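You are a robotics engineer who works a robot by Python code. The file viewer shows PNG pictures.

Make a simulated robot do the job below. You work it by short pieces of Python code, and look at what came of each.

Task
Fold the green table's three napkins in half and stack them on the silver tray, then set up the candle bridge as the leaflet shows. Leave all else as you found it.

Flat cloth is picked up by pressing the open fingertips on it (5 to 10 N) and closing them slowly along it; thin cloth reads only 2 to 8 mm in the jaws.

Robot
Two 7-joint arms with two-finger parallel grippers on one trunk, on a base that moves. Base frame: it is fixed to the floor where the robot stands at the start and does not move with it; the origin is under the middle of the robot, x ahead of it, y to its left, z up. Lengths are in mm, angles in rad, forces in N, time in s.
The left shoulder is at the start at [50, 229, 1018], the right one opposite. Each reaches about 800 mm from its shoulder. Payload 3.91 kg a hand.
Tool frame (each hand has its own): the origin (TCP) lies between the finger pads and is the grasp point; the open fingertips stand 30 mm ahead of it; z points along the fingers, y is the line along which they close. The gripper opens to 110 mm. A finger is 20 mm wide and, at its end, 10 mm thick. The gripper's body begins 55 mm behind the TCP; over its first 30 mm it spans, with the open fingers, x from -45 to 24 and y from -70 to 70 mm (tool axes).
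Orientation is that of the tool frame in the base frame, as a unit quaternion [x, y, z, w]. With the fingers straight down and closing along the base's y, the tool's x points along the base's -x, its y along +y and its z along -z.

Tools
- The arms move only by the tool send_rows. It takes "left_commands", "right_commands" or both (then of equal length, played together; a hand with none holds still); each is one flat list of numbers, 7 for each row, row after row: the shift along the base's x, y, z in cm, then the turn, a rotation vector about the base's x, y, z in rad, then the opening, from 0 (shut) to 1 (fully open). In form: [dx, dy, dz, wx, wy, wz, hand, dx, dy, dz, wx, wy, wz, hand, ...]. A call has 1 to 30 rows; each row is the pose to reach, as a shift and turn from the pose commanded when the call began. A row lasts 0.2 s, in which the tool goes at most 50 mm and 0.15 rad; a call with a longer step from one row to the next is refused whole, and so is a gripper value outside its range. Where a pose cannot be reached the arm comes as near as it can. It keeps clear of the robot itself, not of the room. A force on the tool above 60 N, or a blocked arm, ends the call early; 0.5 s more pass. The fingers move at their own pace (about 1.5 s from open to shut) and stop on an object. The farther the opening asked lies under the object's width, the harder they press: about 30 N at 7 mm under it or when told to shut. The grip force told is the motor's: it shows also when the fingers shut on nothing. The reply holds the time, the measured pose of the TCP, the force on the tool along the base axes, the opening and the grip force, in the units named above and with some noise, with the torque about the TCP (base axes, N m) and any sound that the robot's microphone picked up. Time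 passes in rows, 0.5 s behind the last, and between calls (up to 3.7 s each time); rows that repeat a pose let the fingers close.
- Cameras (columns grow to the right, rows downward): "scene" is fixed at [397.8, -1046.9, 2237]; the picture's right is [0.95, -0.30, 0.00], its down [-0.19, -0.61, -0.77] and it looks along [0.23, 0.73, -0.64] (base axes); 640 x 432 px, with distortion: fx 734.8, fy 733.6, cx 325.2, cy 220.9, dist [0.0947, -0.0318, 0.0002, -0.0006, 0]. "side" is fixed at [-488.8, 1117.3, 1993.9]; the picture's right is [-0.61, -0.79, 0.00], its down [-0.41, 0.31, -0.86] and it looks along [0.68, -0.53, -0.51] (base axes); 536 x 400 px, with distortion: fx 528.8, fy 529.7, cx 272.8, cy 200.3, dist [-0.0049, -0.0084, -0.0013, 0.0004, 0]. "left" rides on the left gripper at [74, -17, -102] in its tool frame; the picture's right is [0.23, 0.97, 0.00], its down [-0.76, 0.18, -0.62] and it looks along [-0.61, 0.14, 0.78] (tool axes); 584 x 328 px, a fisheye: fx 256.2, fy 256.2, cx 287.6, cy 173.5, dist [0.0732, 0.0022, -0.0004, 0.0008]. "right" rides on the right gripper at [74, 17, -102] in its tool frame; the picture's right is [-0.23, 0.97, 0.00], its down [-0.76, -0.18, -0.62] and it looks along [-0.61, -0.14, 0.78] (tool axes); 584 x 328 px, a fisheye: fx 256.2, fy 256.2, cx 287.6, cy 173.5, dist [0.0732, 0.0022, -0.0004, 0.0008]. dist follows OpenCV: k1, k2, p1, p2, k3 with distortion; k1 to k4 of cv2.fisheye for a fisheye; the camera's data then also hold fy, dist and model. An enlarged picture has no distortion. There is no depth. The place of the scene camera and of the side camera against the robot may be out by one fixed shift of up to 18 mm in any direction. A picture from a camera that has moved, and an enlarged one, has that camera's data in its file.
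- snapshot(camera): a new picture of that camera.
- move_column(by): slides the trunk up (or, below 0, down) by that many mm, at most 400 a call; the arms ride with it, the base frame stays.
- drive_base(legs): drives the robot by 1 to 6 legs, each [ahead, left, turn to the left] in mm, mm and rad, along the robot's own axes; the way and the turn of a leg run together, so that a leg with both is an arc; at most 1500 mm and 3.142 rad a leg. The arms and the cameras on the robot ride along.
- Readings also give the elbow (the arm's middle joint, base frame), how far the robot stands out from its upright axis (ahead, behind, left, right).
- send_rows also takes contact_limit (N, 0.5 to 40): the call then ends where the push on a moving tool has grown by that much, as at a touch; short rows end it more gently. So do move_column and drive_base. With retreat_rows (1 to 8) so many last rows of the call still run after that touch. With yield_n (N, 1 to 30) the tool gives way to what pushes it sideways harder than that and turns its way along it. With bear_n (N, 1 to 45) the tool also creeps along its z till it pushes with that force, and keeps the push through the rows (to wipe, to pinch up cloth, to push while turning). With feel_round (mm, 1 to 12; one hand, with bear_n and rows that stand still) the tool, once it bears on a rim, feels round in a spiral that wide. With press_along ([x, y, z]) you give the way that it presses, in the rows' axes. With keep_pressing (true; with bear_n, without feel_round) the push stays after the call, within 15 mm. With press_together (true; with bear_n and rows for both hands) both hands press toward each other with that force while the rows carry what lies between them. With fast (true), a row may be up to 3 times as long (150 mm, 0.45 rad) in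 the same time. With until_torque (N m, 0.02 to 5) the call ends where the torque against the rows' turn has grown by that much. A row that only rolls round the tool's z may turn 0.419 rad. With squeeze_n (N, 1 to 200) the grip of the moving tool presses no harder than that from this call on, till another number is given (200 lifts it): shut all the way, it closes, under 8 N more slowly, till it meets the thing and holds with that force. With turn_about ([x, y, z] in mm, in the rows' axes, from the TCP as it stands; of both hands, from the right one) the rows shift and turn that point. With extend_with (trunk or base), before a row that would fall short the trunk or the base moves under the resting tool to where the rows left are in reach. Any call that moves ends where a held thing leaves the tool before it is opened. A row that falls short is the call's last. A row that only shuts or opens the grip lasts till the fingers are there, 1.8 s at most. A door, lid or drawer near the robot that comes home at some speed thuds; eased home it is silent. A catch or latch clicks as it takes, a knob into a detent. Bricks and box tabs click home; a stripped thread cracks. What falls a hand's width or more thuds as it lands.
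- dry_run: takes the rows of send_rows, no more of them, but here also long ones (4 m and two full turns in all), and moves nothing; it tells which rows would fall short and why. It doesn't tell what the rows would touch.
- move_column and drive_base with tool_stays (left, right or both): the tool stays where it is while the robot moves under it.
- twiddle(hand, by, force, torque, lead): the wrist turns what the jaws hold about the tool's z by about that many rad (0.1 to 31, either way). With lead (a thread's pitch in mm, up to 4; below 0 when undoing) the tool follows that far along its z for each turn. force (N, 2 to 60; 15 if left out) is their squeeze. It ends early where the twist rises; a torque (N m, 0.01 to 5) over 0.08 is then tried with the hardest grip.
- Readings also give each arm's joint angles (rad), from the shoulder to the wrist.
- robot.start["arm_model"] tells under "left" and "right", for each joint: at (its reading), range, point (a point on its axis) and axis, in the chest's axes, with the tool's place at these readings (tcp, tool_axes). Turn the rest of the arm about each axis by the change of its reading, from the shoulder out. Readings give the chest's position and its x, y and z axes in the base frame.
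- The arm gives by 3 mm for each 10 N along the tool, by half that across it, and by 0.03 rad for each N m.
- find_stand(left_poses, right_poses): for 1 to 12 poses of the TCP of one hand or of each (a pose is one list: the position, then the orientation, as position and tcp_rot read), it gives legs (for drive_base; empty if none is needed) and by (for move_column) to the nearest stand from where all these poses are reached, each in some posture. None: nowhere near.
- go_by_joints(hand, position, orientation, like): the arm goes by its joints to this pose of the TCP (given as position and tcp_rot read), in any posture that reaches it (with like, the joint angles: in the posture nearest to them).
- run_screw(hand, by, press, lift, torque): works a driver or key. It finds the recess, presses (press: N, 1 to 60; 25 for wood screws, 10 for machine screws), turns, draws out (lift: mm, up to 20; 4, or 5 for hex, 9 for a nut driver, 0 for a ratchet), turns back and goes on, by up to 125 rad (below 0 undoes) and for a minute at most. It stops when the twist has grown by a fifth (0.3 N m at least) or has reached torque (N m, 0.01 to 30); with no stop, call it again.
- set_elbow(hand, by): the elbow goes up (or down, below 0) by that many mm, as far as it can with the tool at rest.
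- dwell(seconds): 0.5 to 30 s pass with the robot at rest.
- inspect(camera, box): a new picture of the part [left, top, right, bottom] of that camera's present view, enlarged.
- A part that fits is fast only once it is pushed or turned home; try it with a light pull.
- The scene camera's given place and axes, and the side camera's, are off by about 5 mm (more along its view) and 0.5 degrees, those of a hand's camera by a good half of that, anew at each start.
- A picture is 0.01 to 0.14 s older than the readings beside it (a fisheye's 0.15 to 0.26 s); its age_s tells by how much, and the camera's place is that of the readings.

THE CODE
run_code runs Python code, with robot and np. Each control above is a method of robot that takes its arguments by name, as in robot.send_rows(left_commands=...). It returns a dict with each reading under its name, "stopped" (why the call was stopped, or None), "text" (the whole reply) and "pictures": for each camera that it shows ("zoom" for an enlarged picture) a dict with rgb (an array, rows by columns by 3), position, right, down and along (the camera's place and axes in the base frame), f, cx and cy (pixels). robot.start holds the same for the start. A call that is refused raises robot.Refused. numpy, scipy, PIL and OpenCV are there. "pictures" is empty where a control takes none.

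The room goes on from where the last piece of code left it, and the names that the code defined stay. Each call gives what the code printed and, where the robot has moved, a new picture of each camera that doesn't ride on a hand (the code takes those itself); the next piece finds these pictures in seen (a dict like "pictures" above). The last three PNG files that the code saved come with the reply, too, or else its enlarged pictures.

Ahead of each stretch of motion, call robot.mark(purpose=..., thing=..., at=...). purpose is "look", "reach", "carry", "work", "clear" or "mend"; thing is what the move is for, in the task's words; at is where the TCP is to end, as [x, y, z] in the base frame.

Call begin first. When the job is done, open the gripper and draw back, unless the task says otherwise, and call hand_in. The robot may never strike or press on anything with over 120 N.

Request:
begin()

```text
The code runs in /workdir/runs/start0.
t: 0.0
left_position: [340.5, 237.9, 1045.8]
left_tcp_rot: [0.001, 1.0, -0.003, 0.003]
left_wrist_force: [0.0, 0.0, 0.0]
left_moment: [0.0, 0.0, 0.0]
left_gripper_width: 110.0
left_gripper_force: 0.0
left_joint angles: [2.637, 0.941, -2.086, 2.002, 2.253, -1.693, 0.942]
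left_elbow: [154.0, 469.2, 1184.8]
right_position: [403.9, -93.2, 999.4]
right_tcp_rot: [-0.001, 1.0, 0.003, 0.003]
right_wrist_force: [0.0, 0.0, 0.0]
right_moment: [0.0, 0.0, 0.0]
right_gripper_width: 110.0
right_gripper_force: 0.0
right_joint angles: [2.046, 0.541, -1.599, 1.78, -1.129, 1.689, -1.881]
right_elbow: [296.1, -371.0, 1143.0]
trunk travel left (down, up): [-238.0, 265.0]
robot x, y, heading: [-1.4, -0.4, 0.002]
stands out: [450.0, 300.0, 540.0, 430.0]
chest position: [0.2, -0.2, 1017.8]
chest axes: [[1.0, 0.0, 0.0], [0.0, 1.0, 0.0], [0.0, 0.0, 1.0]]
at 0 s; pictures: scene, side
```

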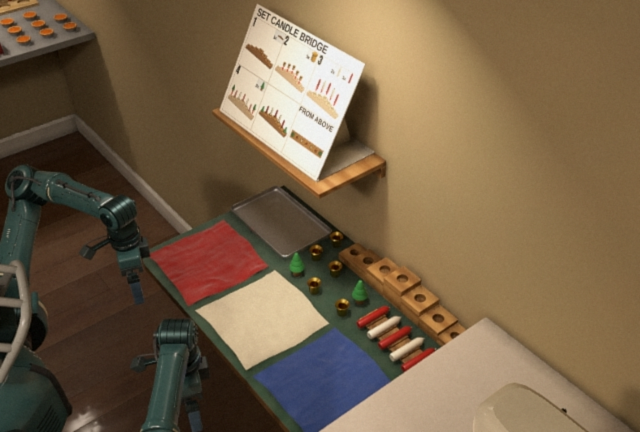

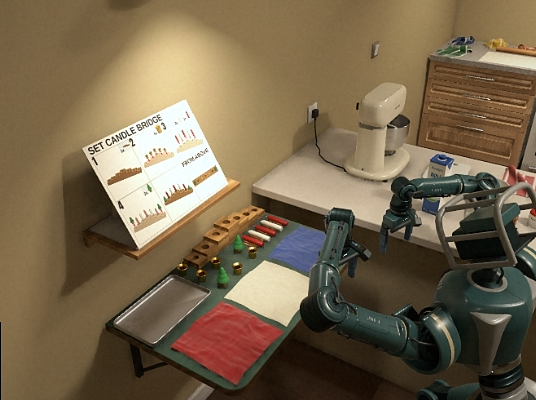

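```python
import numpy as np, cv2
from PIL import Image
def save(p,name):
    Image.fromarray(p['rgb'] if isinstance(p,dict) else p).save(name)
print(robot.start.keys())
print({k:(v if k!='rgb' else v.shape) for k,v in robot.start['pictures']['scene'].items()})
r=robot.inspect(camera='scene',box=[210,0,380,180]); save(r['pictures']['zoom'],'a.png'); print(r['text'])
print({k:(v if k!='rgb' else v.shape) for k,v in r['pictures']['zoom'].items()})
r=robot.inspect(camera='side',box=[75,90,245,260]); save(r['pictures']['zoom'],'b.png')
r=robot.inspect(camera='scene',box=[270,215,480,385]); save(r['pictures']['zoom'],'c.png')
print(robot.start['arm_model'])
```

```text
dict_keys(['stopped', 'text', 't', 'left_position', 'left_tcp_rot', 'left_wrist_force', 'left_moment', 'left_gripper_width', 'left_gripper_force', 'left_joint angles', 'left_elbow', 'right_position', 'right_tcp_rot', 'right_wrist_force', 'right_moment', 'right_gripper_width', 'right_gripper_force', 'right_joint angles', 'right_elbow', 'trunk travel left (down, up)', 'robot x, y, heading', 'stands out', 'chest position', 'chest axes', 'pictures', 'arm_model'])
{'position': array([  397.8, -1046.9,  2237. ]), 'right': array([ 0.953 , -0.3028,  0.    ]), 'down': array([-0.1947, -0.6128, -0.7659]), 'along': array([ 0.2319,  0.7299, -0.643 ]), 'f': 734.8, 'cx': 325.2, 'cy': 220.9, 'fy': 733.6, 'dist': array([ 0.0947, -0.0318,  0.0002, -0.0006,  0.    ]), 'model': 'radial', 'age_s': 0.026, 'rgb': (432, 640, 3)}
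2.44 times; it has an f, cx and cy of its own
{'position': array([  397.8, -1046.9,  2237. ]), 'right': array([ 0.953 , -0.3028,  0.    ]), 'down': array([-0.1947, -0.6128, -0.7659]), 'along': array([ 0.2319,  0.7299, -0.643 ]), 'f': 1790.5, 'cx': 393.0, 'cy': 534.7, 'age_s': 0.026, 'rgb': (435, 640, 3)}
{'left': {'at': [2.63737, 0.94108, -2.08584, 2.00259, 2.25305, -1.6921, 0.9423], 'range': [[-1.15192, 2.96706], [-0.40143, 2.56563], [-2.56563, 2.56563], [0.03491, 2.51327], [-2.86234, 2.86234], [-2.00713, 2.00713], [-3.00197, 3.00197]], 'point': [[50.0, 164.6, 0.0], [50.0, 229.0, 0.0], [76.5, 304.2, 48.0], [153.6, 469.3, 167.4], [221.0, 402.5, 192.2], [339.6, 238.6, 218.2], [339.9, 238.3, 163.2]], 'axis': [[0.0, -1.0, 0.0], [-0.8755, 0.0, 0.4832], [-0.2845, -0.8082, -0.5156], [0.5697, 0.2901, -0.769], [-0.5812, 0.8037, -0.1274], [-0.8102, -0.5861, -0.0013], [-0.0048, 0.0045, 1.0]], 'slides': [False, False, False, False, False, False, False], 'tcp': [340.5, 237.7, 28.2], 'tool_axes': [[-1.0, 0.0021, -0.0048], [0.0021, 1.0, -0.0045], [0.0048, -0.0045, -1.0]]}, 'right': {'at': [2.04553, 0.54088, -1.59837, 1.78076, -1.1287, 1.68896, -1.88094], 'range': [[-1.15192, 2.96706], [-0.40143, 2.56563], [-2.56563, 2.56563], [0.03491, 2.51327], [-2.86234, 2.86234], [-2.00713, 2.00713], [-3.00197, 3.00197]], 'point': [[50.0, -164.6, 0.0], [50.0, -229.0, 0.0], [120.9, -276.9, 36.4], [295.8, -371.5, 125.7], [341.6, -287.2, 146.2], [403.0, -94.4, 171.6], [403.3, -94.1, 116.6]], 'axis': [[0.0, -1.0, 0.0], [0.4571, 0.0, -0.8894], [0.7624, -0.5149, 0.3918], [-0.4443, 0.0236, 0.8956], [0.3012, 0.9454, 0.1245], [-0.9527, 0.3039, -0.003], [0.0049, 0.0054, -1.0]], 'slides': [False, False, False, False, False, False, False], 'tcp': [403.9, -93.3, -18.4], 'tool_axes': [[-1.0, -0.0014, -0.0049], [-0.0014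, 1.0, 0.0054], [0.0049, 0.0054, -1.0]]}}
at 0 s; pictures: a.png, b.png, c.png
```

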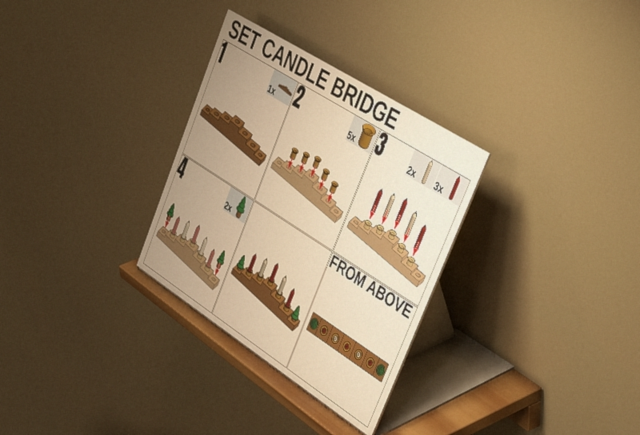

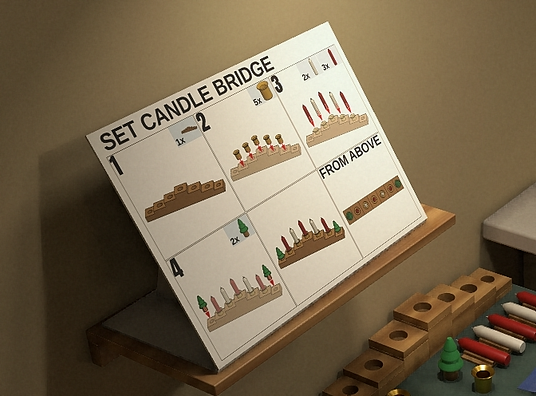

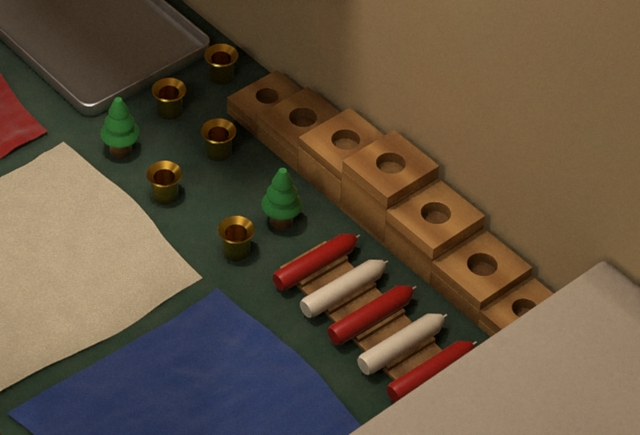

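```python
r=robot.inspect(camera='scene',box=[225,20,315,110]); save(r['pictures']['zoom'],'a.png')
r=robot.inspect(camera='scene',box=[265,55,365,135]); save(r['pictures']['zoom'],'b.png')
r=robot.inspect(camera='scene',box=[222,80,335,170]); save(r['pictures']['zoom'],'c.png')
```

```text
at 0 s; pictures: a.png, b.png, c.png
```

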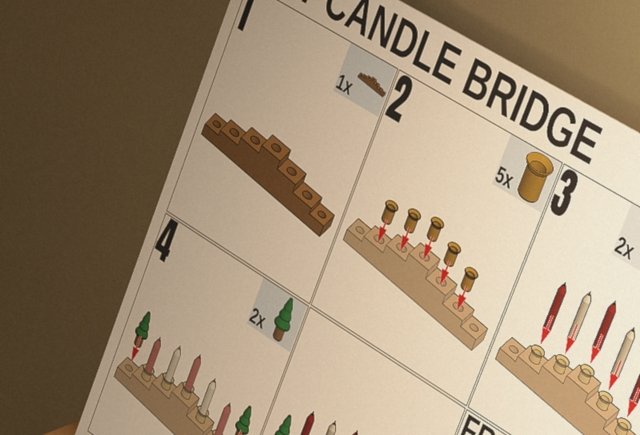

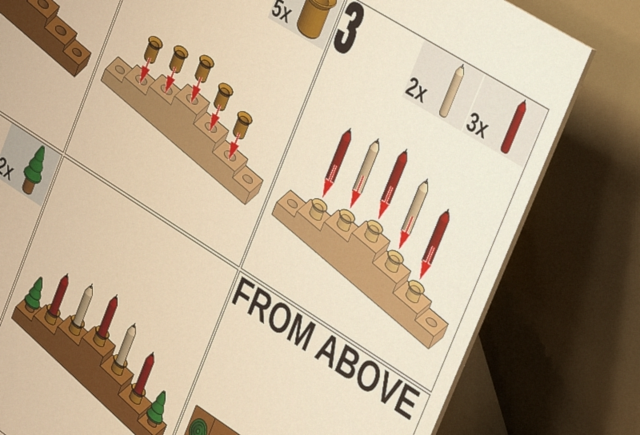

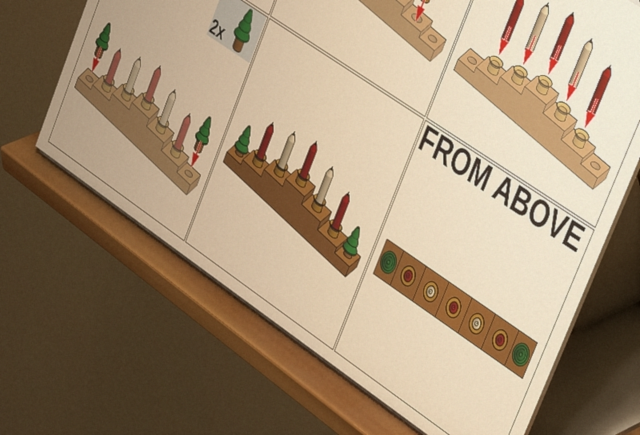

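```python
r=robot.inspect(camera='side',box=[100,195,340,395]); Zs=r['pictures']['zoom']; save(Zs,'a.png')
r=robot.inspect(camera='side',box=[170,200,300,300]); Zs2=r['pictures']['zoom'];save(Zs2,'b.png')
r=robot.inspect(camera='scene',box=[130,180,450,432]); Zc=r['pictures']['zoom'];save(Zc,'c.png')
```

```text
at 0 s; pictures: a.png, b.png, c.png
```

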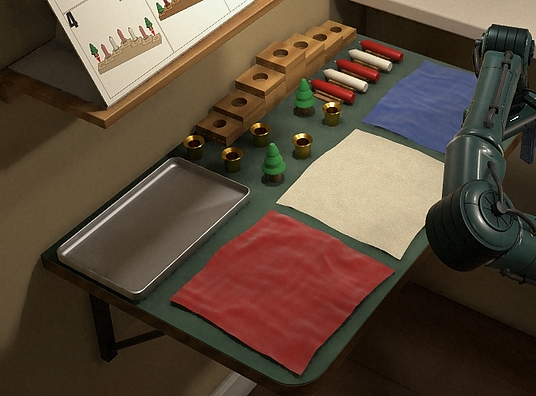

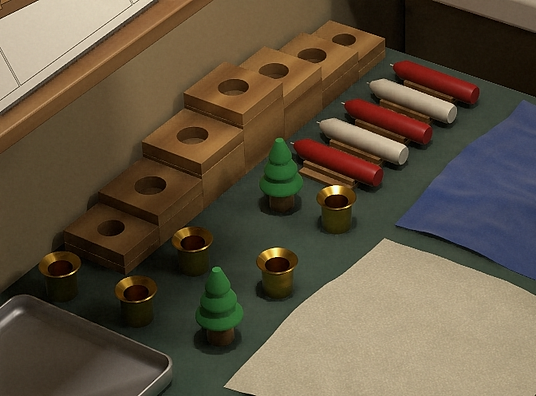

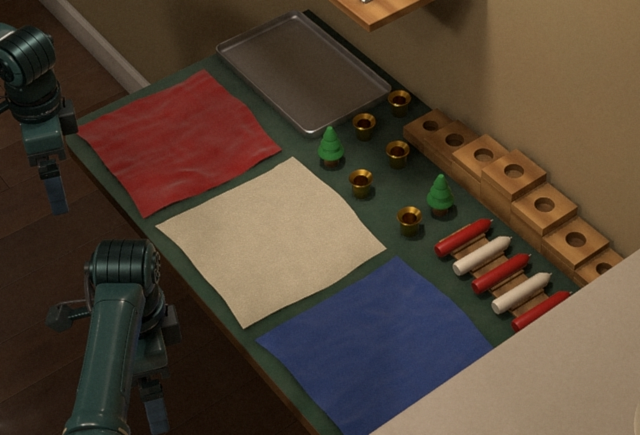

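```python
from scipy.spatial.transform import Rotation as Rot
from scipy.optimize import least_squares
def ray(p,u,v):
    f=p['f']; fy=p.get('fy',f)
    x=(u-p['cx'])/f; y=(v-p['cy'])/fy
    if 'dist' in p and p['dist'] is not None:
        K=np.array([[f,0,p['cx']],[0,fy,p['cy']],[0,0,1.]])
        pt=np.array([[[u,v]]],float)
        if len(p['dist'])==4:
            x,y=cv2.fisheye.undistortPoints(pt,K,np.array(p['dist'],float))[0,0]
        else:
            x,y=cv2.undistortPoints(pt,K,np.array(p['dist'],float))[0,0]
    d=np.array(p['right'])*x+np.array(p['down'])*y+np.array(p['along'])
    return np.array(p['position'],float),d/np.linalg.norm(d)
def proj(p,X):
    X=np.atleast_2d(np.array(X,float))-np.array(p['position'])
    c=np.stack([X@p['right'],X@p['down'],X@p['along']],1)
    f=p['f']; fy=p.get('fy',f)
    K=np.array([[f,0,p['cx']],[0,fy,p['cy']],[0,0,1.]])
    if 'dist' in p and p['dist'] is not None:
        if len(p['dist'])==4:
            return cv2.fisheye.projectPoints(c[None],np.zeros(3),np.zeros(3),K,np.array(p['dist'],float))[0][0]
        return cv2.projectPoints(c,np.zeros(3),np.zeros(3),K,np.array(p['dist'],float))[0][:,0]
    return np.stack([f*c[:,0]/c[:,2]+p['cx'],fy*c[:,1]/c[:,2]+p['cy']],1)
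def atz(p,u,v,z):
    o,d=ray(p,u,v); return o+d*(z-o[2])/d[2]
def tri(*obs):
    A=np.zeros((3,3));b=np.zeros(3);R=[]
    for p,u,v in obs:
        o,d=ray(p,u,v);M=np.eye(3)-np.outer(d,d);A+=M;b+=M@o;R.append((o,M))
    X=np.linalg.solve(A,b)
    return X,[round(float(np.linalg.norm(M@(X-o))),1) for o,M in R]
np.set_printoptions(precision=1,suppress=True,linewidth=160)
pts={'red far-left':((207,70),(171,299)),'red far-right':((280,150),(274,209)),'red near-right':((143,216),(394,272)),'red near-left':((77,131),(301,375)),
'white far-left':((293,157),(277,202)),'white far-right':((386,248),(356,129)),'white near-left':((156,226),(400,260)),'blue far-left':((397,257),(362,121)),
'tree1':((330,126),(272,144)),'tree2':((440,174),(304,79))}
for k,(a,b) in pts.items(): print(k,*tri((Zc,*a),(Zs,*b)))
L0=robot.snapshot(camera='left')['pictures']['left']; R0=robot.snapshot(camera='right')['pictures']['right']
save(L0,'a.png');save(R0,'b.png')
```

```text
red far-left [617.  664.6 801.4] [12.3, 12.3]
red far-right [689.1 429.1 803.1] [11.3, 11.3]
red near-right [453.1 357.5 797.7] [10.6, 10.6]
red near-left [380.5 585.6 794.4] [11.5, 11.5]
white far-left [706.2 412.2 797.8] [11.4, 11.4]
white far-right [789.3 180.4 796.7] [11.7, 11.7]
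white near-left [468.8 332.2 796.1] [10.4, 10.4]
blue far-left [799.7 157.6 798.3] [11.0, 11.0]
tree1 [761.8 382.2 875.5] [12.0, 12.0]
tree2 [889.7 227.1 877.2] [12.2, 12.2]
at 0 s; pictures: a.png, b.png
```

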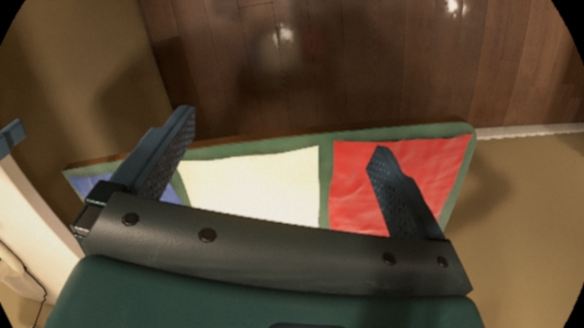

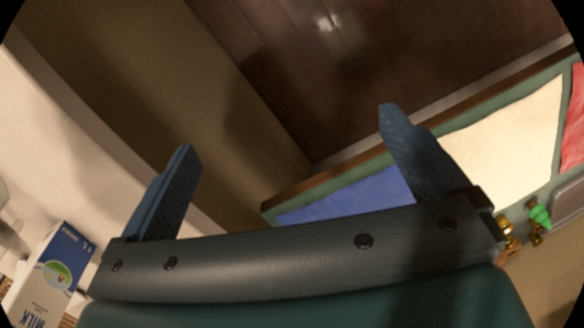

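```python
def zoom(cam,box,name=None):
    p=robot.inspect(camera=cam,box=[int(b) for b in box])['pictures']['zoom']
    if name: save(p,name)
    return p
def Rq(q): return Rot.from_quat(q).as_matrix()
S=robot.start
def tips(r,h):
    P=np.array(r[h+'_position']);R=Rq(r[h+'_tcp_rot']);w=r[h+'_gripper_width']/2
    return np.array([P+R@[0,s*(w+5),30] for s in(-1,1)])
sc=S['pictures']['scene'];sd=S['pictures']['side']
for h in('left','right'):
    print(h,tips(S,h),proj(sc,tips(S,h)),proj(sd,tips(S,h)))
F1=zoom('scene',[90,245,190,313],'a.png')
F2=zoom('side',[325,205,425,280],'b.png')
F3=zoom('scene',[140,364,240,432],'c.png')
for F in(F1,F2,F3):
    print(proj(F,tips(S,'left')),proj(F,tips(S,'right')))
```

```text
left [[ 340.6  177.7 1016.2]
 [ 340.8  297.7 1015.4]] [[136.1 307.8]
 [130.4 272.6]] [[353.  271.4]
 [322.8 287.9]]
right [[ 404.2 -153.   969. ]
 [ 404.   -33.   969.8]] [[191.4 434. ]
 [181.8 386.4]] [[407.8 235.7]
 [383.8 248.3]]
[[294.5 400.4]
 [257.9 176.5]] [[ 649.2 1200. ]
 [ 586.   900.3]]
[[151.7 350. ]
 [ -8.1 436.7]] [[440.6 161.8]
 [314.2 228.2]]
[[ -25.9 -357.7]
 [ -62.6 -582.5]] [[330.1 444.8]
 [266.6 144. ]]
at 0 s; pictures: a.png, b.png, c.png
```

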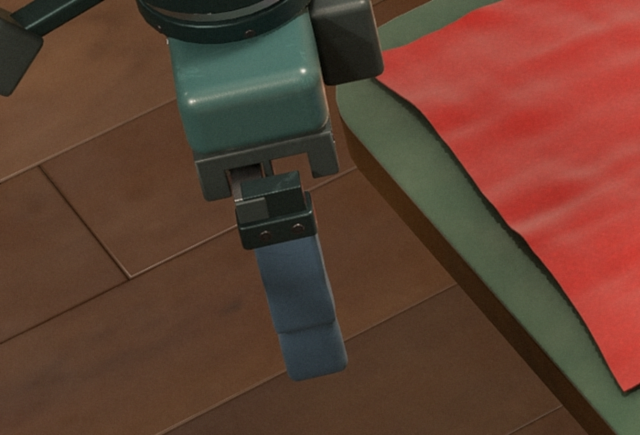

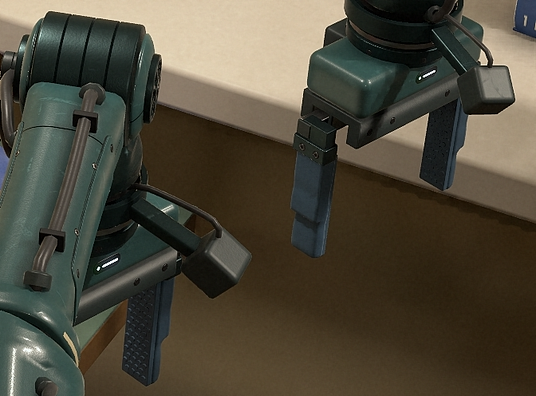

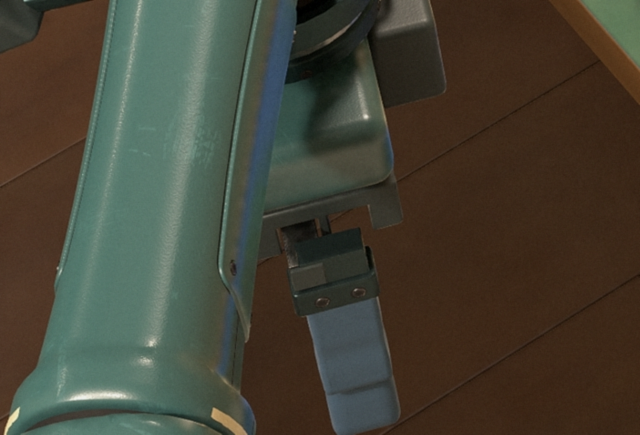

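```python
A1=zoom('scene',[280,222,386,294],'a.png')
A2=zoom('scene',[360,255,476,334],'b.png')
A3=zoom('scene',[325,295,441,374],'c.png')
```

```text
at 0 s; pictures: a.png, b.png, c.png
```

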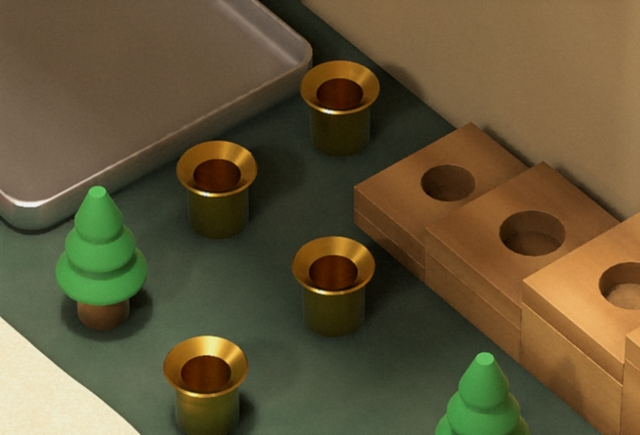

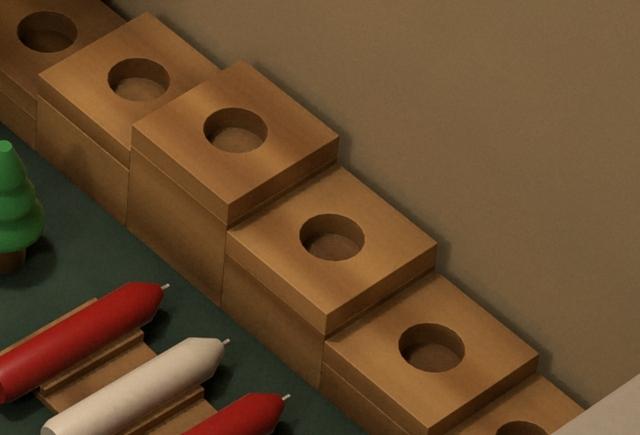

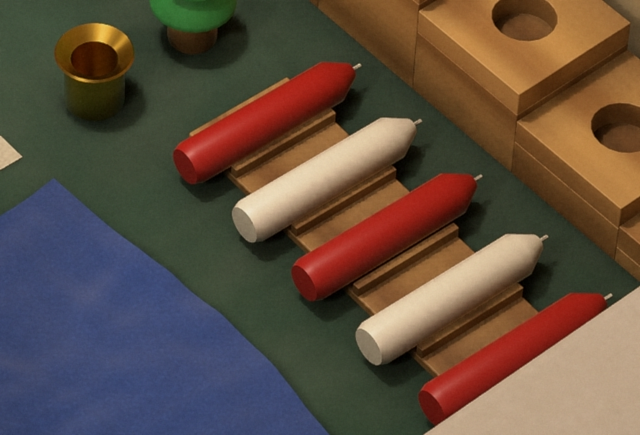

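```python
B1=zoom('side',[170,228,260,295],'a.png')
B2=zoom('side',[208,198,298,265],'b.png')
B3=zoom('side',[100,262,220,352],'c.png')
```

```text
at 0 s; pictures: a.png, b.png, c.png
```

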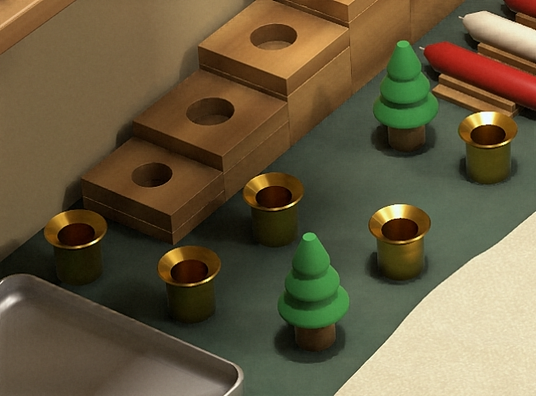

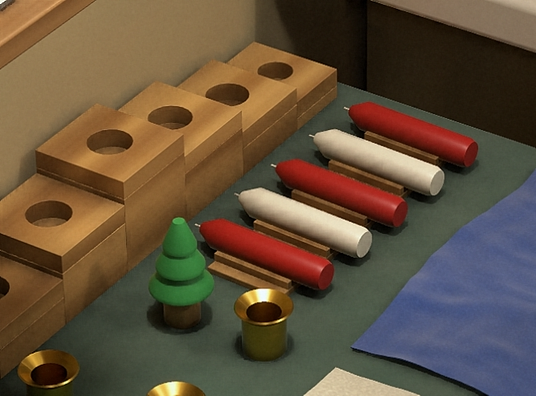

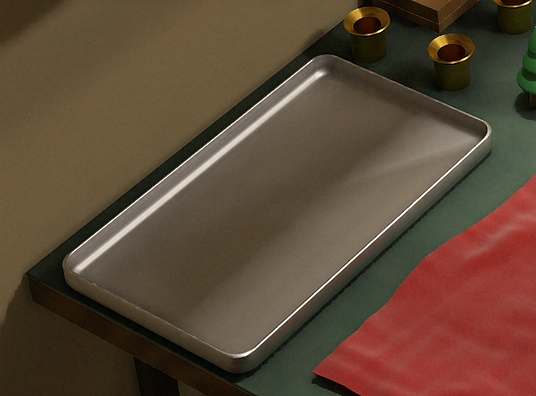

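```python
A4=zoom('scene',[140,180,340,316],'a.png')
A5=zoom('scene',[200,90,400,226],'b.png')
B4=zoom('side',[75,165,250,296],'c.png')
```

```text
at 0 s; pictures: a.png, b.png, c.png
```

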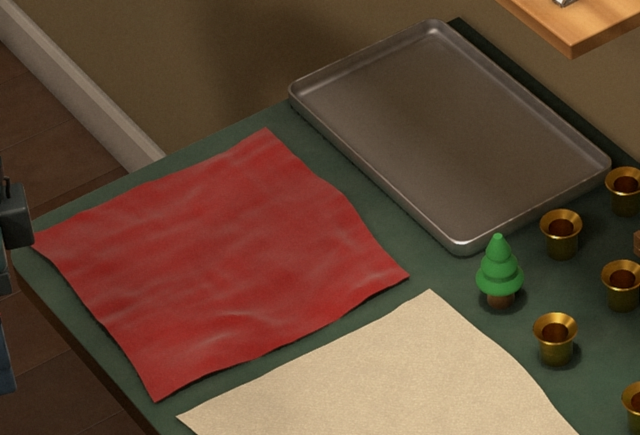

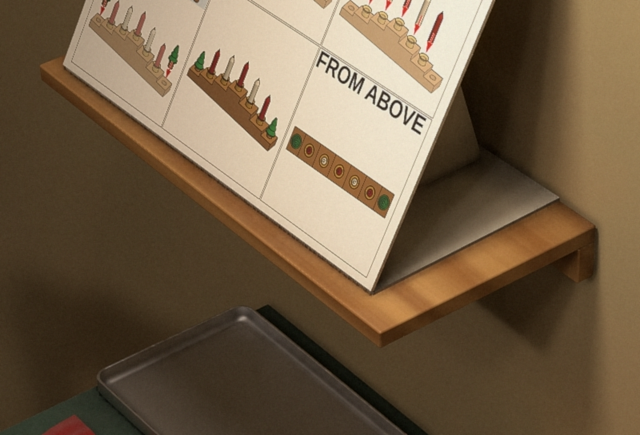

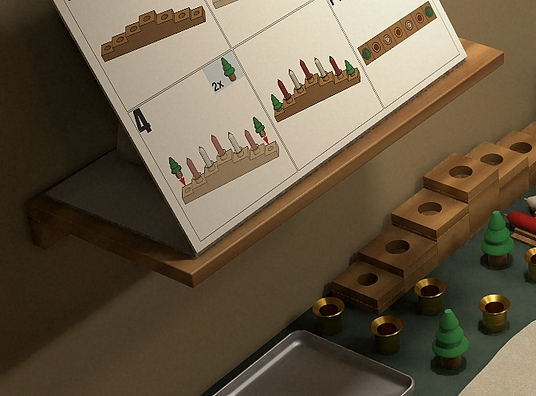

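```python
LZ=zoom('left',[290,100,490,212],'a.png')
RZ=zoom('right',[440,50,584,240],'b.png')
RZ2=zoom('right',[240,140,420,240],'c.png')
print({k:v for k,v in RZ.items() if k!='rgb'})
```

```text
{'position': array([ 328.7,  -76.5, 1101.3]), 'right': array([0.2, 1. , 0. ]), 'down': array([ 0.8, -0.2,  0.6]), 'along': array([ 0.6, -0.1, -0.8]), 'f': 228.0, 'cx': 94.8, 'cy': 488.8, 'age_s': 0.23}
at 0 s; pictures: a.png, b.png, c.png
```

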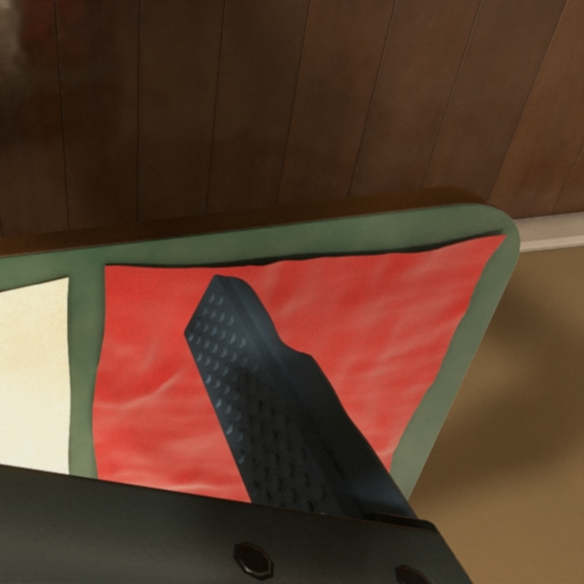

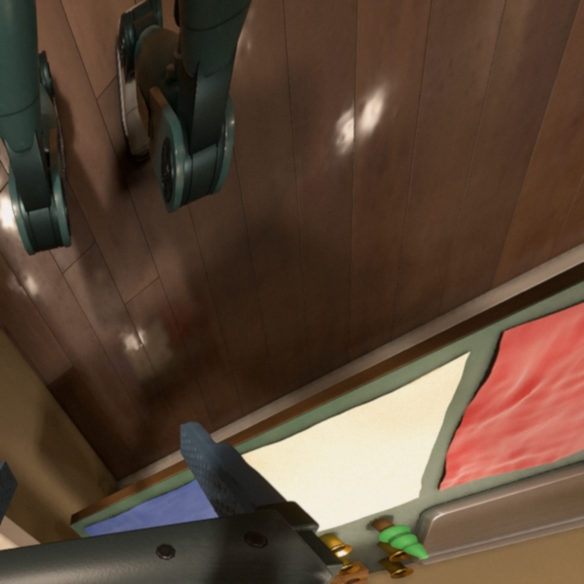

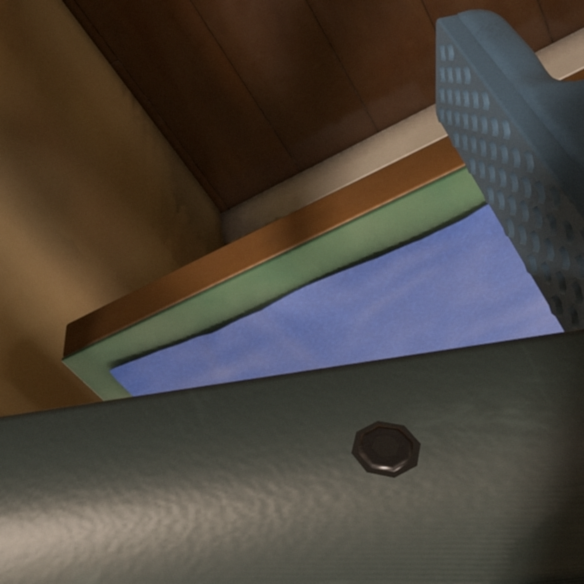

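```python
for p in (A1,A2,A3,A4,A5,F1,F3,Zc,sc): p['cam']='scene'
for p in (B1,B2,B3,B4,F2,Zs,Zs2,sd): p['cam']='side'
LZ['cam']='left';RZ['cam']='right';RZ2['cam']='right'
OBS={
'cupA':[(A1,340,87),(B1,75,227)],'cupB':[(A1,217,168),(B1,189,265)],'cupC':[(A1,333,263),(B1,273,190)],'cupD':[(A1,206,364),(B1,399,222)],'cupE':[(A3,94,51),(B1,488,128),(B2,264,306)],
'tree1':[(A1,98,190),(B1,309,236),(RZ,427,557)],'tree2':[(A1,485,356),(B1,403,43),(B2,179,220)],
'h0':[(A1,447,183),(B1,152,175)],'h1':[(A1,532,233),(B1,210,111)],'h2':[(A2,138,79),(B1,273,37),(B2,48,213)],'h3':[(A2,235,130),(B2,109,142)],'h4':[(A2,332,237),(B2,170,118)],'h5':[(A2,432,347),(B2,227,94)],
'redFL':[(A4,267,127),(B3,313,372)],'redFR':[(A4,410,277),(Zs,274,209),(RZ,440,489)],'redNR':[(A4,156,402),(Zs,394,272),(LZ,105,265),(RZ,503,331)],'redNL':[(Zs,301,375),(LZ,505,235)],
'whFL':[(A4,430,289),(Zs,277,202),(RZ,419,497)],'whNL':[(A4,176,416),(Zs,400,260),(LZ,69,277),(RZ,470,352)],'whFR':[(A3,22,156),(B2,337,368)],'blFL':[(A3,55,180),(B2,352,347)],
'shelfL':[(A5,40,67),(B4,192,274)],'shelfR':[(A5,383,334),(B4,504,52)],
'top_fl':[(A2,132,126),(B2,124,182)],'top_fr':[(A2,228,206),(B2,184,136)],'top_bl':[(A2,242,60),(B2,36,149)],'top_br':[(A2,339,137),(B2,98,104)],
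'tabFL':[(A4,458,17),(B3,26,273)]}
for i,(a,b) in enumerate(zip([(361,66),(421,121),(482,176),(547,237),(611,296)],[(195,225),(235,194),(272,166),(309,136),(345,108)])): OBS['wick%d'%i]=[(A3,*a),(B2,*b)]
for i,(a,b) in enumerate(zip([(185,166),(244,223),(304,283),(369,346),(431,406)],[(326,276),(364,244),(399,215),(437,183),(471,153)])): OBS['bot%d'%i]=[(A3,*a),(B2,*b)]
def toolpt(r,h,v): return np.array(r[h+'_position'])+Rq(r[h+'_tcp_rot'])@np.array(v,float)
KN=[(F1,319,376,toolpt(S,'left',[0,-64,30])),(F3,367,427,toolpt(S,'right',[0,-64,30])),(F2,135,380,toolpt(S,'left',[0,-55,30])),(F2,432,186,toolpt(S,'right',[0,-55,30])),(F2,304,254,toolpt(S,'right',[0,64,30]))]
cams=['scene','side','left','right']
def corr(p,C):
    c=C[p['cam']];R=Rot.from_rotvec(c[3:]).as_matrix();q=dict(p)
    q['position']=np.array(p['position'])+c[:3]
    for k in('right','down','along'): q[k]=R@np.array(p[k])
    return q
names=list(OBS)
def perp(p,u,v,X):
    o,d=ray(p,u,v);w=X-o;return w-d*(w@d)
def res(x):
    C={c:x[6*i:6*i+6] for i,c in enumerate(cams)};out=[]
    for c in cams:
        s=(10,0.009) if c in('scene','side') else (3.5,0.006)
        out+=list(C[c][:3]/s[0])+list(C[c][3:]/s[1])
    P={}
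    for n in names:
        ob=[(corr(p,C),u,v) for p,u,v in OBS[n]];X=tri(*ob)[0];P[n]=X
        for p,u,v in ob: out+=list(perp(p,u,v,X)/(0.8 if p['cam'] in('scene','side') else 2))
    for p,u,v,X in KN: out+=list(perp(corr(p,C),u,v,X)/2.5)
    for grp in(['cupA','cupB','cupC','cupD','cupE'],['bot%d'%i for i in range(5)],['shelfL','shelfR'],['h1','h5'],['h2','h4'],['redFL','redFR','redNR','redNL','whFL','whNL','whFR','blFL']):
        z=np.array([P[g][2] for g in grp]);out+=list((z-z.mean())/(2.5 if grp[0]=='redFL' else 0.7))
    res.P=P;res.C=C
    return np.array(out)
sol=least_squares(res,np.zeros(24),x_scale=np.tile([5,5,5,.005,.005,.005],4));res(sol.x);CAL=res.C;MAP=res.P
print(sol.cost)
for c in cams: print(c,CAL[c][:3],np.degrees(CAL[c][3:]).round(2).tolist())
for n in names: print(n,MAP[n],tri(*[(corr(p,CAL),u,v) for p,u,v in OBS[n]])[1])
for p,u,v,X in KN: print(perp(corr(p,CAL),u,v,X))
```

```text
18.749310401258125
scene [-1.1 -1.6  1.7] [-0.25, 0.5, -0.02]
side [  4.1 -14.3  -3.3] [-0.16, -0.33, 0.06]
left [-1.9  2.1 -1.2] [0.06, 0.13, 0.09]
right [ 0.8 -1.2 -2.2] [-0.26, 0.21, -0.3]
cupA [895.4 445.1 840.2] [0.4, 0.4]
cupB [823.3 409.5 839.5] [0.1, 0.1]
cupC [854.3 331.4 840.3] [0.0, 0.0]
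cupD [781.  288.3 839.9] [0.2, 0.2]
cupE [826.3 189.9 839.9] [0.2, 0.3, 0.2]
tree1 [755.2 366.8 882.9] [0.2, 0.3, 0.4]
tree2 [883.8 213.4 883.7] [0.3, 0.1, 0.3]
h0 [924.8 375.8 830.3] [0.0, 0.0]
h1 [946.1 320.  842.5] [0.1, 0.1]
h2 [969.6 257.1 860.5] [0.2, 0.2, 0.4]
h3 [993.4 193.8 878.1] [0.1, 0.1]
h4 [1017.2  130.2  860.3] [0.1, 0.1]
h5 [1041.2   66.7  843.2] [0.1, 0.1]
redFL [607.8 650.9 812. ] [0.6, 0.6]
redFR [684.6 414.  810.8] [1.6, 0.9, 1.1]
redNR [450.  340.8 804.7] [0.3, 0.6, 1.0, 0.6]
redNL [370.4 572.  809.3] [0.0, 0.0]
whFL [699.6 397.5 807.3] [0.2, 0.5, 0.4]
whNL [463.3 318.8 806.9] [0.6, 0.1, 0.4, 0.5]
whFR [782.7 166.1 806.6] [0.3, 0.3]
blFL [792.7 146.4 807.9] [0.0, 0.0]
shelfL [ 621.4  700.2 1161.6] [0.7, 0.7]
shelfR [ 790.3  255.4 1161.3] [0.3, 0.3]
top_fl [948.2 211.9 877.6] [0.2, 0.2]
top_fr [971.7 149.4 876.6] [0.2, 0.2]
top_bl [1014.6  236.6  878.6] [0.3, 0.3]
top_br [1037.9  173.7  878.1] [0.3, 0.3]
tabFL [825.1 766.6 806. ] [0.0, 0.0]
wick0 [949.  158.1 821.3] [0.2, 0.2]
wick1 [962.4 116.4 822. ] [0.0, 0.0]
wick2 [976.   76.3 821.6] [0.4, 0.4]
wick3 [990.3  33.9 821.5] [0.1, 0.1]
wick4 [1003.4   -7.   822.2] [0.0, 0.0]
bot0 [848.8 124.7 821.7] [0.2, 0.2]
bot1 [862.4  83.6 822. ] [0.0, 0.0]
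bot2 [876.4  43.6 820.7] [0.2, 0.2]
bot3 [890.4   0.4 821.5] [0.1, 0.1]
bot4 [903.4 -39.7 822.9] [0.0, 0.0]
[ 1.3 -1.5 -1.6]
[-0.2  1.3  0.9]
[-0.9 -1.   0.2]
[-0.2  0.7 -1. ]
[-0.4 -0.  -0.4]
at 0 s; pictures: none, as the robot has not moved
```

```python
TH=np.radians(20.7)
U=np.array([np.cos(TH),np.sin(TH),0]);V=np.array([-np.sin(TH),np.cos(TH),0]);Z=np.array([0,0,1.])
RT=np.stack([U,V,Z],1)
def T(X): return np.array(X,float)@RT
def W(x): return np.array(x,float)@RT.T
for n in names: print(n,T(MAP[n]))
def zc(cam,box,name=None):
    p=zoom(cam,box,name);p['cam']=cam
    return corr(p,CAL)
def ortho(p,z,u0,u1,v0,v1,s=1.0,grid=50):
    # picture: up = +u, left = +v
    us=np.arange(u1,u0,-1/s);vs=np.arange(v1,v0,-1/s)
    uu,vv=np.meshgrid(us,vs,indexing='ij')
    X=W(np.stack([uu.ravel(),vv.ravel(),np.full(uu.size,z)],1))
    m=proj(p,X).reshape(*uu.shape,2).astype(np.float32)
    im=cv2.remap(np.ascontiguousarray(p['rgb']),m[...,0],m[...,1],cv2.INTER_CUBIC)
    if grid:
        ov=im.copy()
        for u in range(int(np.ceil(u0/grid)*grid),int(u1),grid):
            y=int(round((u1-u)*s));cv2.line(ov,(0,y),(im.shape[1],y),(255,255,255),1);cv2.putText(im,str(u),(2,y-2),0,0.4,(255,255,0),1);cv2.putText(ov,str(u),(2,y-2),0,0.4,(255,255,0),1)
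        for v in range(int(np.ceil(v0/grid)*grid),int(v1),grid):
            x=int(round((v1-v)*s));cv2.line(ov,(x,0),(x,im.shape[0]),(255,255,255),1);cv2.putText(im,str(v),(x+2,12),0,0.4,(255,255,0),1);cv2.putText(ov,str(v),(x+2,12),0,0.4,(255,255,0),1)
        im=cv2.addWeighted(im,0.75,ov,0.25,0)
    return im
save(ortho(corr(Zc,CAL),806,470,1100,-480,480,1.1),'a.png')
save(ortho(corr(Zs,CAL),806,470,1100,-480,480,1.1),'b.png')
```

```text
cupA [994.9  99.8 840.2]
cupB [914.8  92.  839.5]
cupC [916.3   8.1 840.3]
cupD [832.5  -6.4 839.9]
cupE [ 840.  -114.4  839.9]
tree1 [836.1  76.2 882.9]
tree2 [ 902.2 -112.7  883.7]
h0 [997.9  24.6 830.3]
h1 [998.1 -35.1 842.5]
h2 [ 997.9 -102.2  860.5]
h3 [ 997.7 -169.9  878.1]
h4 [ 997.6 -237.8  860.3]
h5 [ 997.6 -305.6  843.2]
redFL [798.6 394.1 812. ]
redFR [786.7 145.3 810.8]
redNR [541.4 159.7 804.7]
redNL [548.7 404.1 809.3]
whFL [795.  124.6 807.3]
whNL [546.  134.4 806.9]
whFR [ 790.9 -121.3  806.6]
blFL [ 793.2 -143.2  807.9]
shelfL [ 828.8  435.4 1161.6]
shelfR [ 829.6  -40.5 1161.3]
top_fl [ 961.9 -136.9  877.6]
top_fr [ 961.8 -203.7  876.6]
top_bl [1032.7 -137.3  878.6]
top_br [1032.3 -204.4  878.1]
tabFL [1042.8  425.5  806. ]
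wick0 [ 943.6 -187.5  821.3]
wick1 [ 941.4 -231.3  822. ]
wick2 [ 940.  -273.6  821.6]
wick3 [ 938.4 -318.3  821.5]
wick4 [ 936.1 -361.2  822.2]
bot0 [ 838.  -183.4  821.7]
bot1 [ 836.3 -226.6  822. ]
bot2 [ 835.3 -269.   820.7]
bot3 [ 833.1 -314.3  821.5]
bot4 [ 831.1 -356.5  822.9]
at 0 s; pictures: a.png, b.png
```

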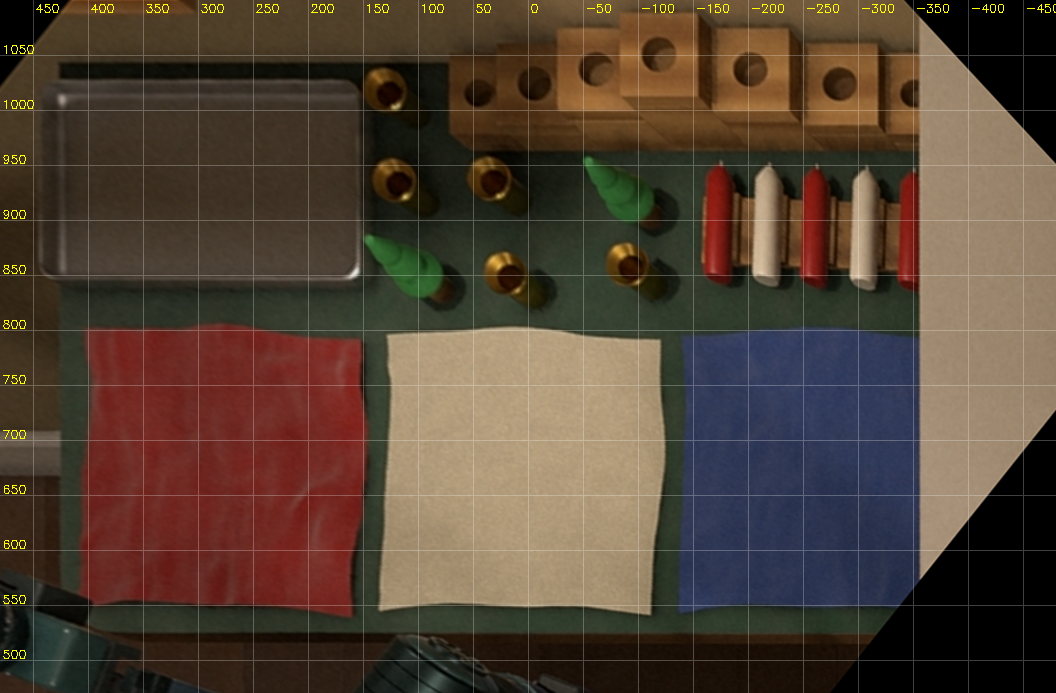

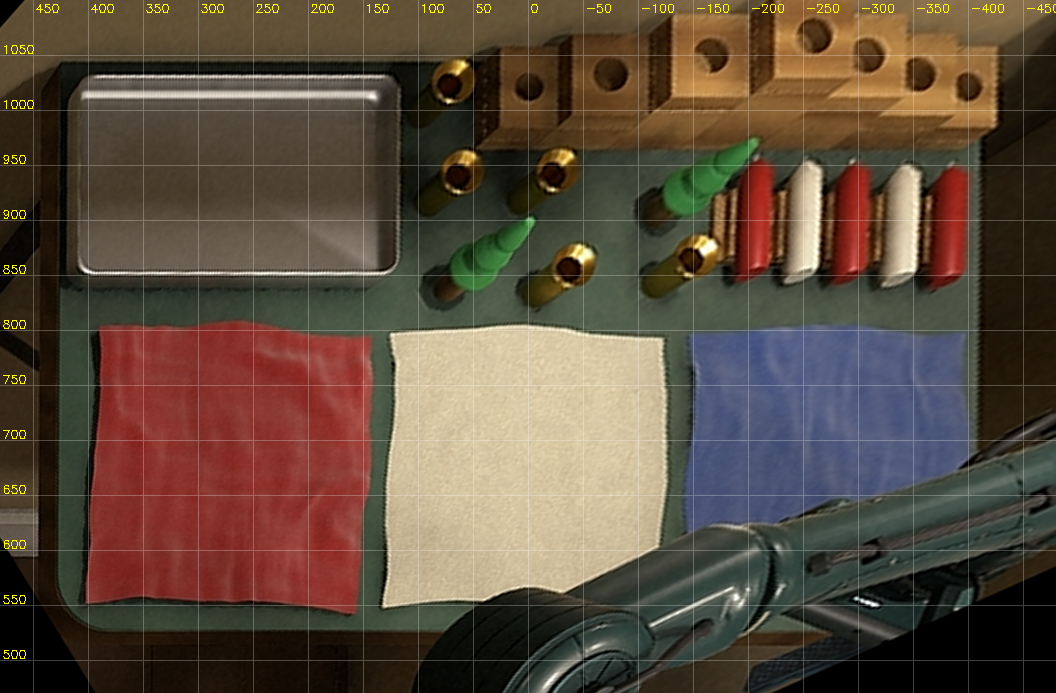

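```python
C1=zc('side',[230,80,536,300],'a.png')
C2=zc('side',[300,220,536,400],'b.png')
C3=zc('scene',[0,150,330,432],'c.png')
c=corr(sc,CAL);d=corr(sd,CAL)
X,e=tri((c,484,317),(d,253,185));print(T(X),e)
zt=X[2]
for uv in[(440,250),(350,213),(333,128)]: print(T(atz(d,*uv,zt)))
for uv in[(322,430),(640,428)]: print(T(atz(c,*uv,zt)))
X,e=tri((c,257,4),(d,83,148));print('leaflet TL',T(X),e)
X,e=tri((c,365,63),(d,186,99));print('leaflet TR',T(X),e)
print(T(tri((corr(A5,CAL),383,346),(corr(B4,CAL),503,64))[0]))
print(T(atz(corr(A5,CAL),596,226,1161)),T(atz(corr(B4,CAL),27,200,1161)))
```

```text
[1032.6 -413.5  917.3] [0.6, 0.6]
[ 226.3 -363.5  917.3]
[ 592.2 -423.   917.3]
[ 1017.9 -1145.1   917.3]
[ 536.9 -417.6  917.3]
[1052.1 -814.1  917.3]
leaflet TL [ 986.4  417.8 1427.4] [0.4, 0.4]
leaflet TR [ 996.1    2.5 1429.2] [1.4, 1.4]
[ 830.5  -38.4 1147.6]
[1043.3  -37.3 1161. ] [1044.   430.2 1161. ]
at 0 s; pictures: a.png, b.png, c.png
```

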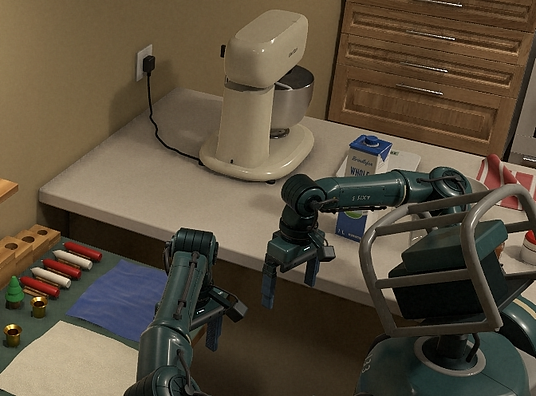

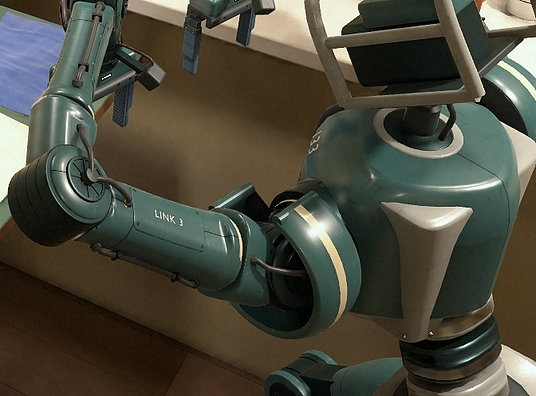

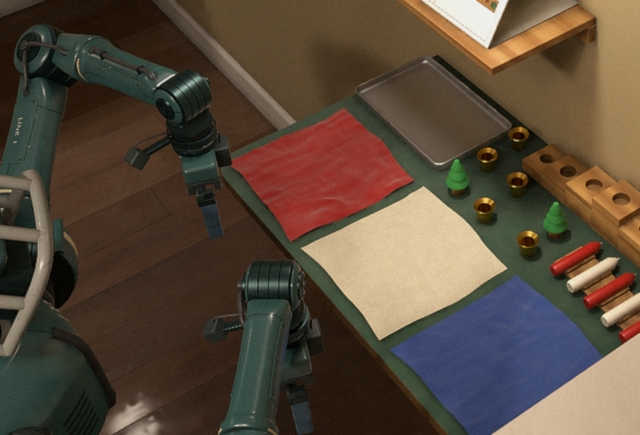

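```python
LW=zc('left',[0,0,584,328],'a.png')
RW=zc('right',[0,0,584,328],'b.png')
C4=zc('side',[380,290,536,400],'c.png')
print({k:v for k,v in LW.items() if k!='rgb'})
print(T(atz(corr(RZ,CAL),175,205,50)),atz(corr(RZ,CAL),175,205,50),atz(corr(RZ,CAL),45,250,50),atz(corr(RZ,CAL),175,205,500),atz(corr(RZ,CAL),45,250,500))
```

```text
{'position': array([ 264.4,  223.8, 1146.7]), 'right': array([-0.2,  1. , -0. ]), 'down': array([0.8, 0.2, 0.6]), 'along': array([ 0.6,  0.1, -0.8]), 'f': 136.2, 'cx': 291.8, 'cy': 291.8, 'age_s': 0.214, 'cam': 'left'}
[219.7 138.4  50. ] [156.6 207.1  50. ] [ 155.5 -200.    50. ] [230.7  85.  500. ] [ 230.1 -147.5  500. ]
at 0 s; pictures: a.png, b.png, c.png
```

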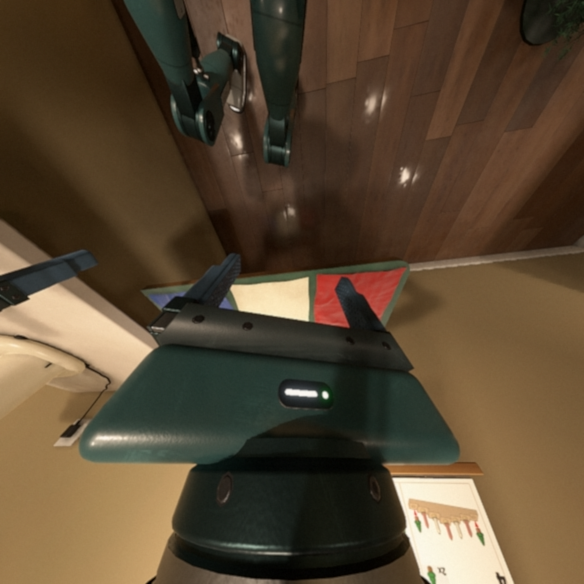

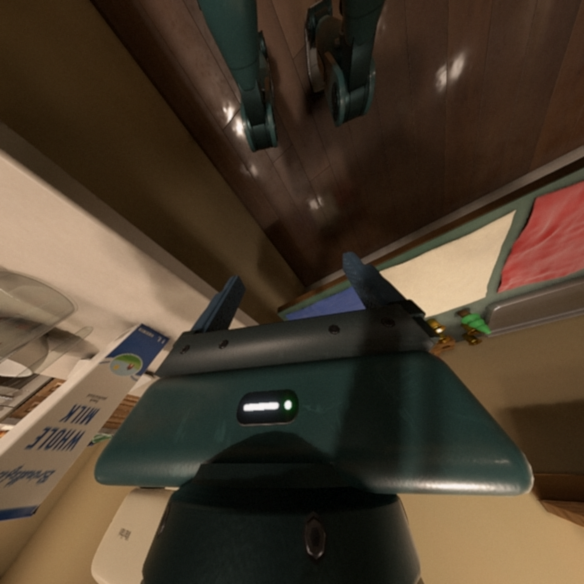

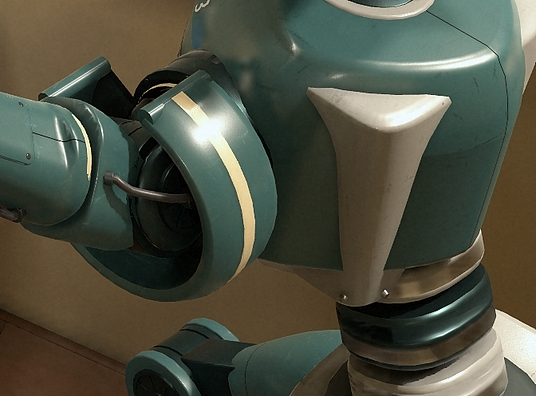

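```python
print('Lknee',tri((LW,279,158),(RW,353,113)),tri((LW,279,150),(RW,353,100),(C4,175,350)))
print('Rknee',tri((LW,198,133),(RW,262,143)))
print('milk base',T(atz(C1,337,236,917)),T(atz(C1,365,242,917)),'top',[T(atz(C1,371,142,z)) for z in(1100,1130,1160)], tri((C1,371,150),(RW,-20,470)))
print('mixer base',T(atz(C1,245,181,917)),T(atz(C1,200,160,917)),T(atz(C1,310,150,917)))
AM=S['arm_model']
def fk(h,q):
    m=AM[h];Rr=np.eye(3);t=np.zeros(3);pts=[]
    for i in range(7):
        p=np.array(m['point'][i]);a=np.array(m['axis'][i]);a=a/np.linalg.norm(a)
        pts.append(Rr@p+t)
        Ri=Rot.from_rotvec(a*(q[i]-m['at'][i])).as_matrix()
        t=Rr@(p-Ri@p)+t;Rr=Rr@Ri
    return Rr@np.array(m['tcp'])+t,Rr@np.array(m['tool_axes']).T,np.array(pts)
for h in('left','right'):
    P=np.array(AM[h]['point']);print(np.linalg.norm(P[3]-P[1]),np.linalg.norm(P[5]-P[3]),np.linalg.norm(P[5]-AM[h]['tcp']))
# sizes
def diam(p,px,X): return px*((X-p['position'])@p['along'])/p['f']
a1=corr(A1,CAL);a2=corr(A2,CAL);a3=corr(A3,CAL)
D1=zc('scene',[325,240,365,290],'a.png');print(D1['f'])
D2=zc('side',[222,238,252,270],'b.png');print(D2['f'])
D3=zc('scene',[345,275,385,325],'c.png')
```

```text
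Lknee (array([203.5, 154.1, 399.1]), [0.8, 0.8]) (array([177.7,  93.3, 620. ]), [82.7, 48.1, 102.5])
Rknee (array([ 200. , -154.7,  382.1]), [4.1, 4.1])
milk base [ 356.2 -575.9  917. ] [ 296.3 -583.5  917. ] top [array([ 345.3, -695.5, 1100. ]), array([ 331.6, -631.5, 1130. ]), array([ 317.8, -567.6, 1160. ])] (array([ 509.9, -472.1, 1110.7]), [17.4, 17.4])
mixer base [ 628.6 -708.4  917. ] [ 770.3 -753.8  917. ] [ 550.8 -955.5  917. ]
310.64418552421034 300.66448077549836 190.00426311006814
310.6837298604483 300.6377554466505 190.0053157151136
6383.7
6532.5
at 0 s; pictures: a.png, b.png, c.png
```

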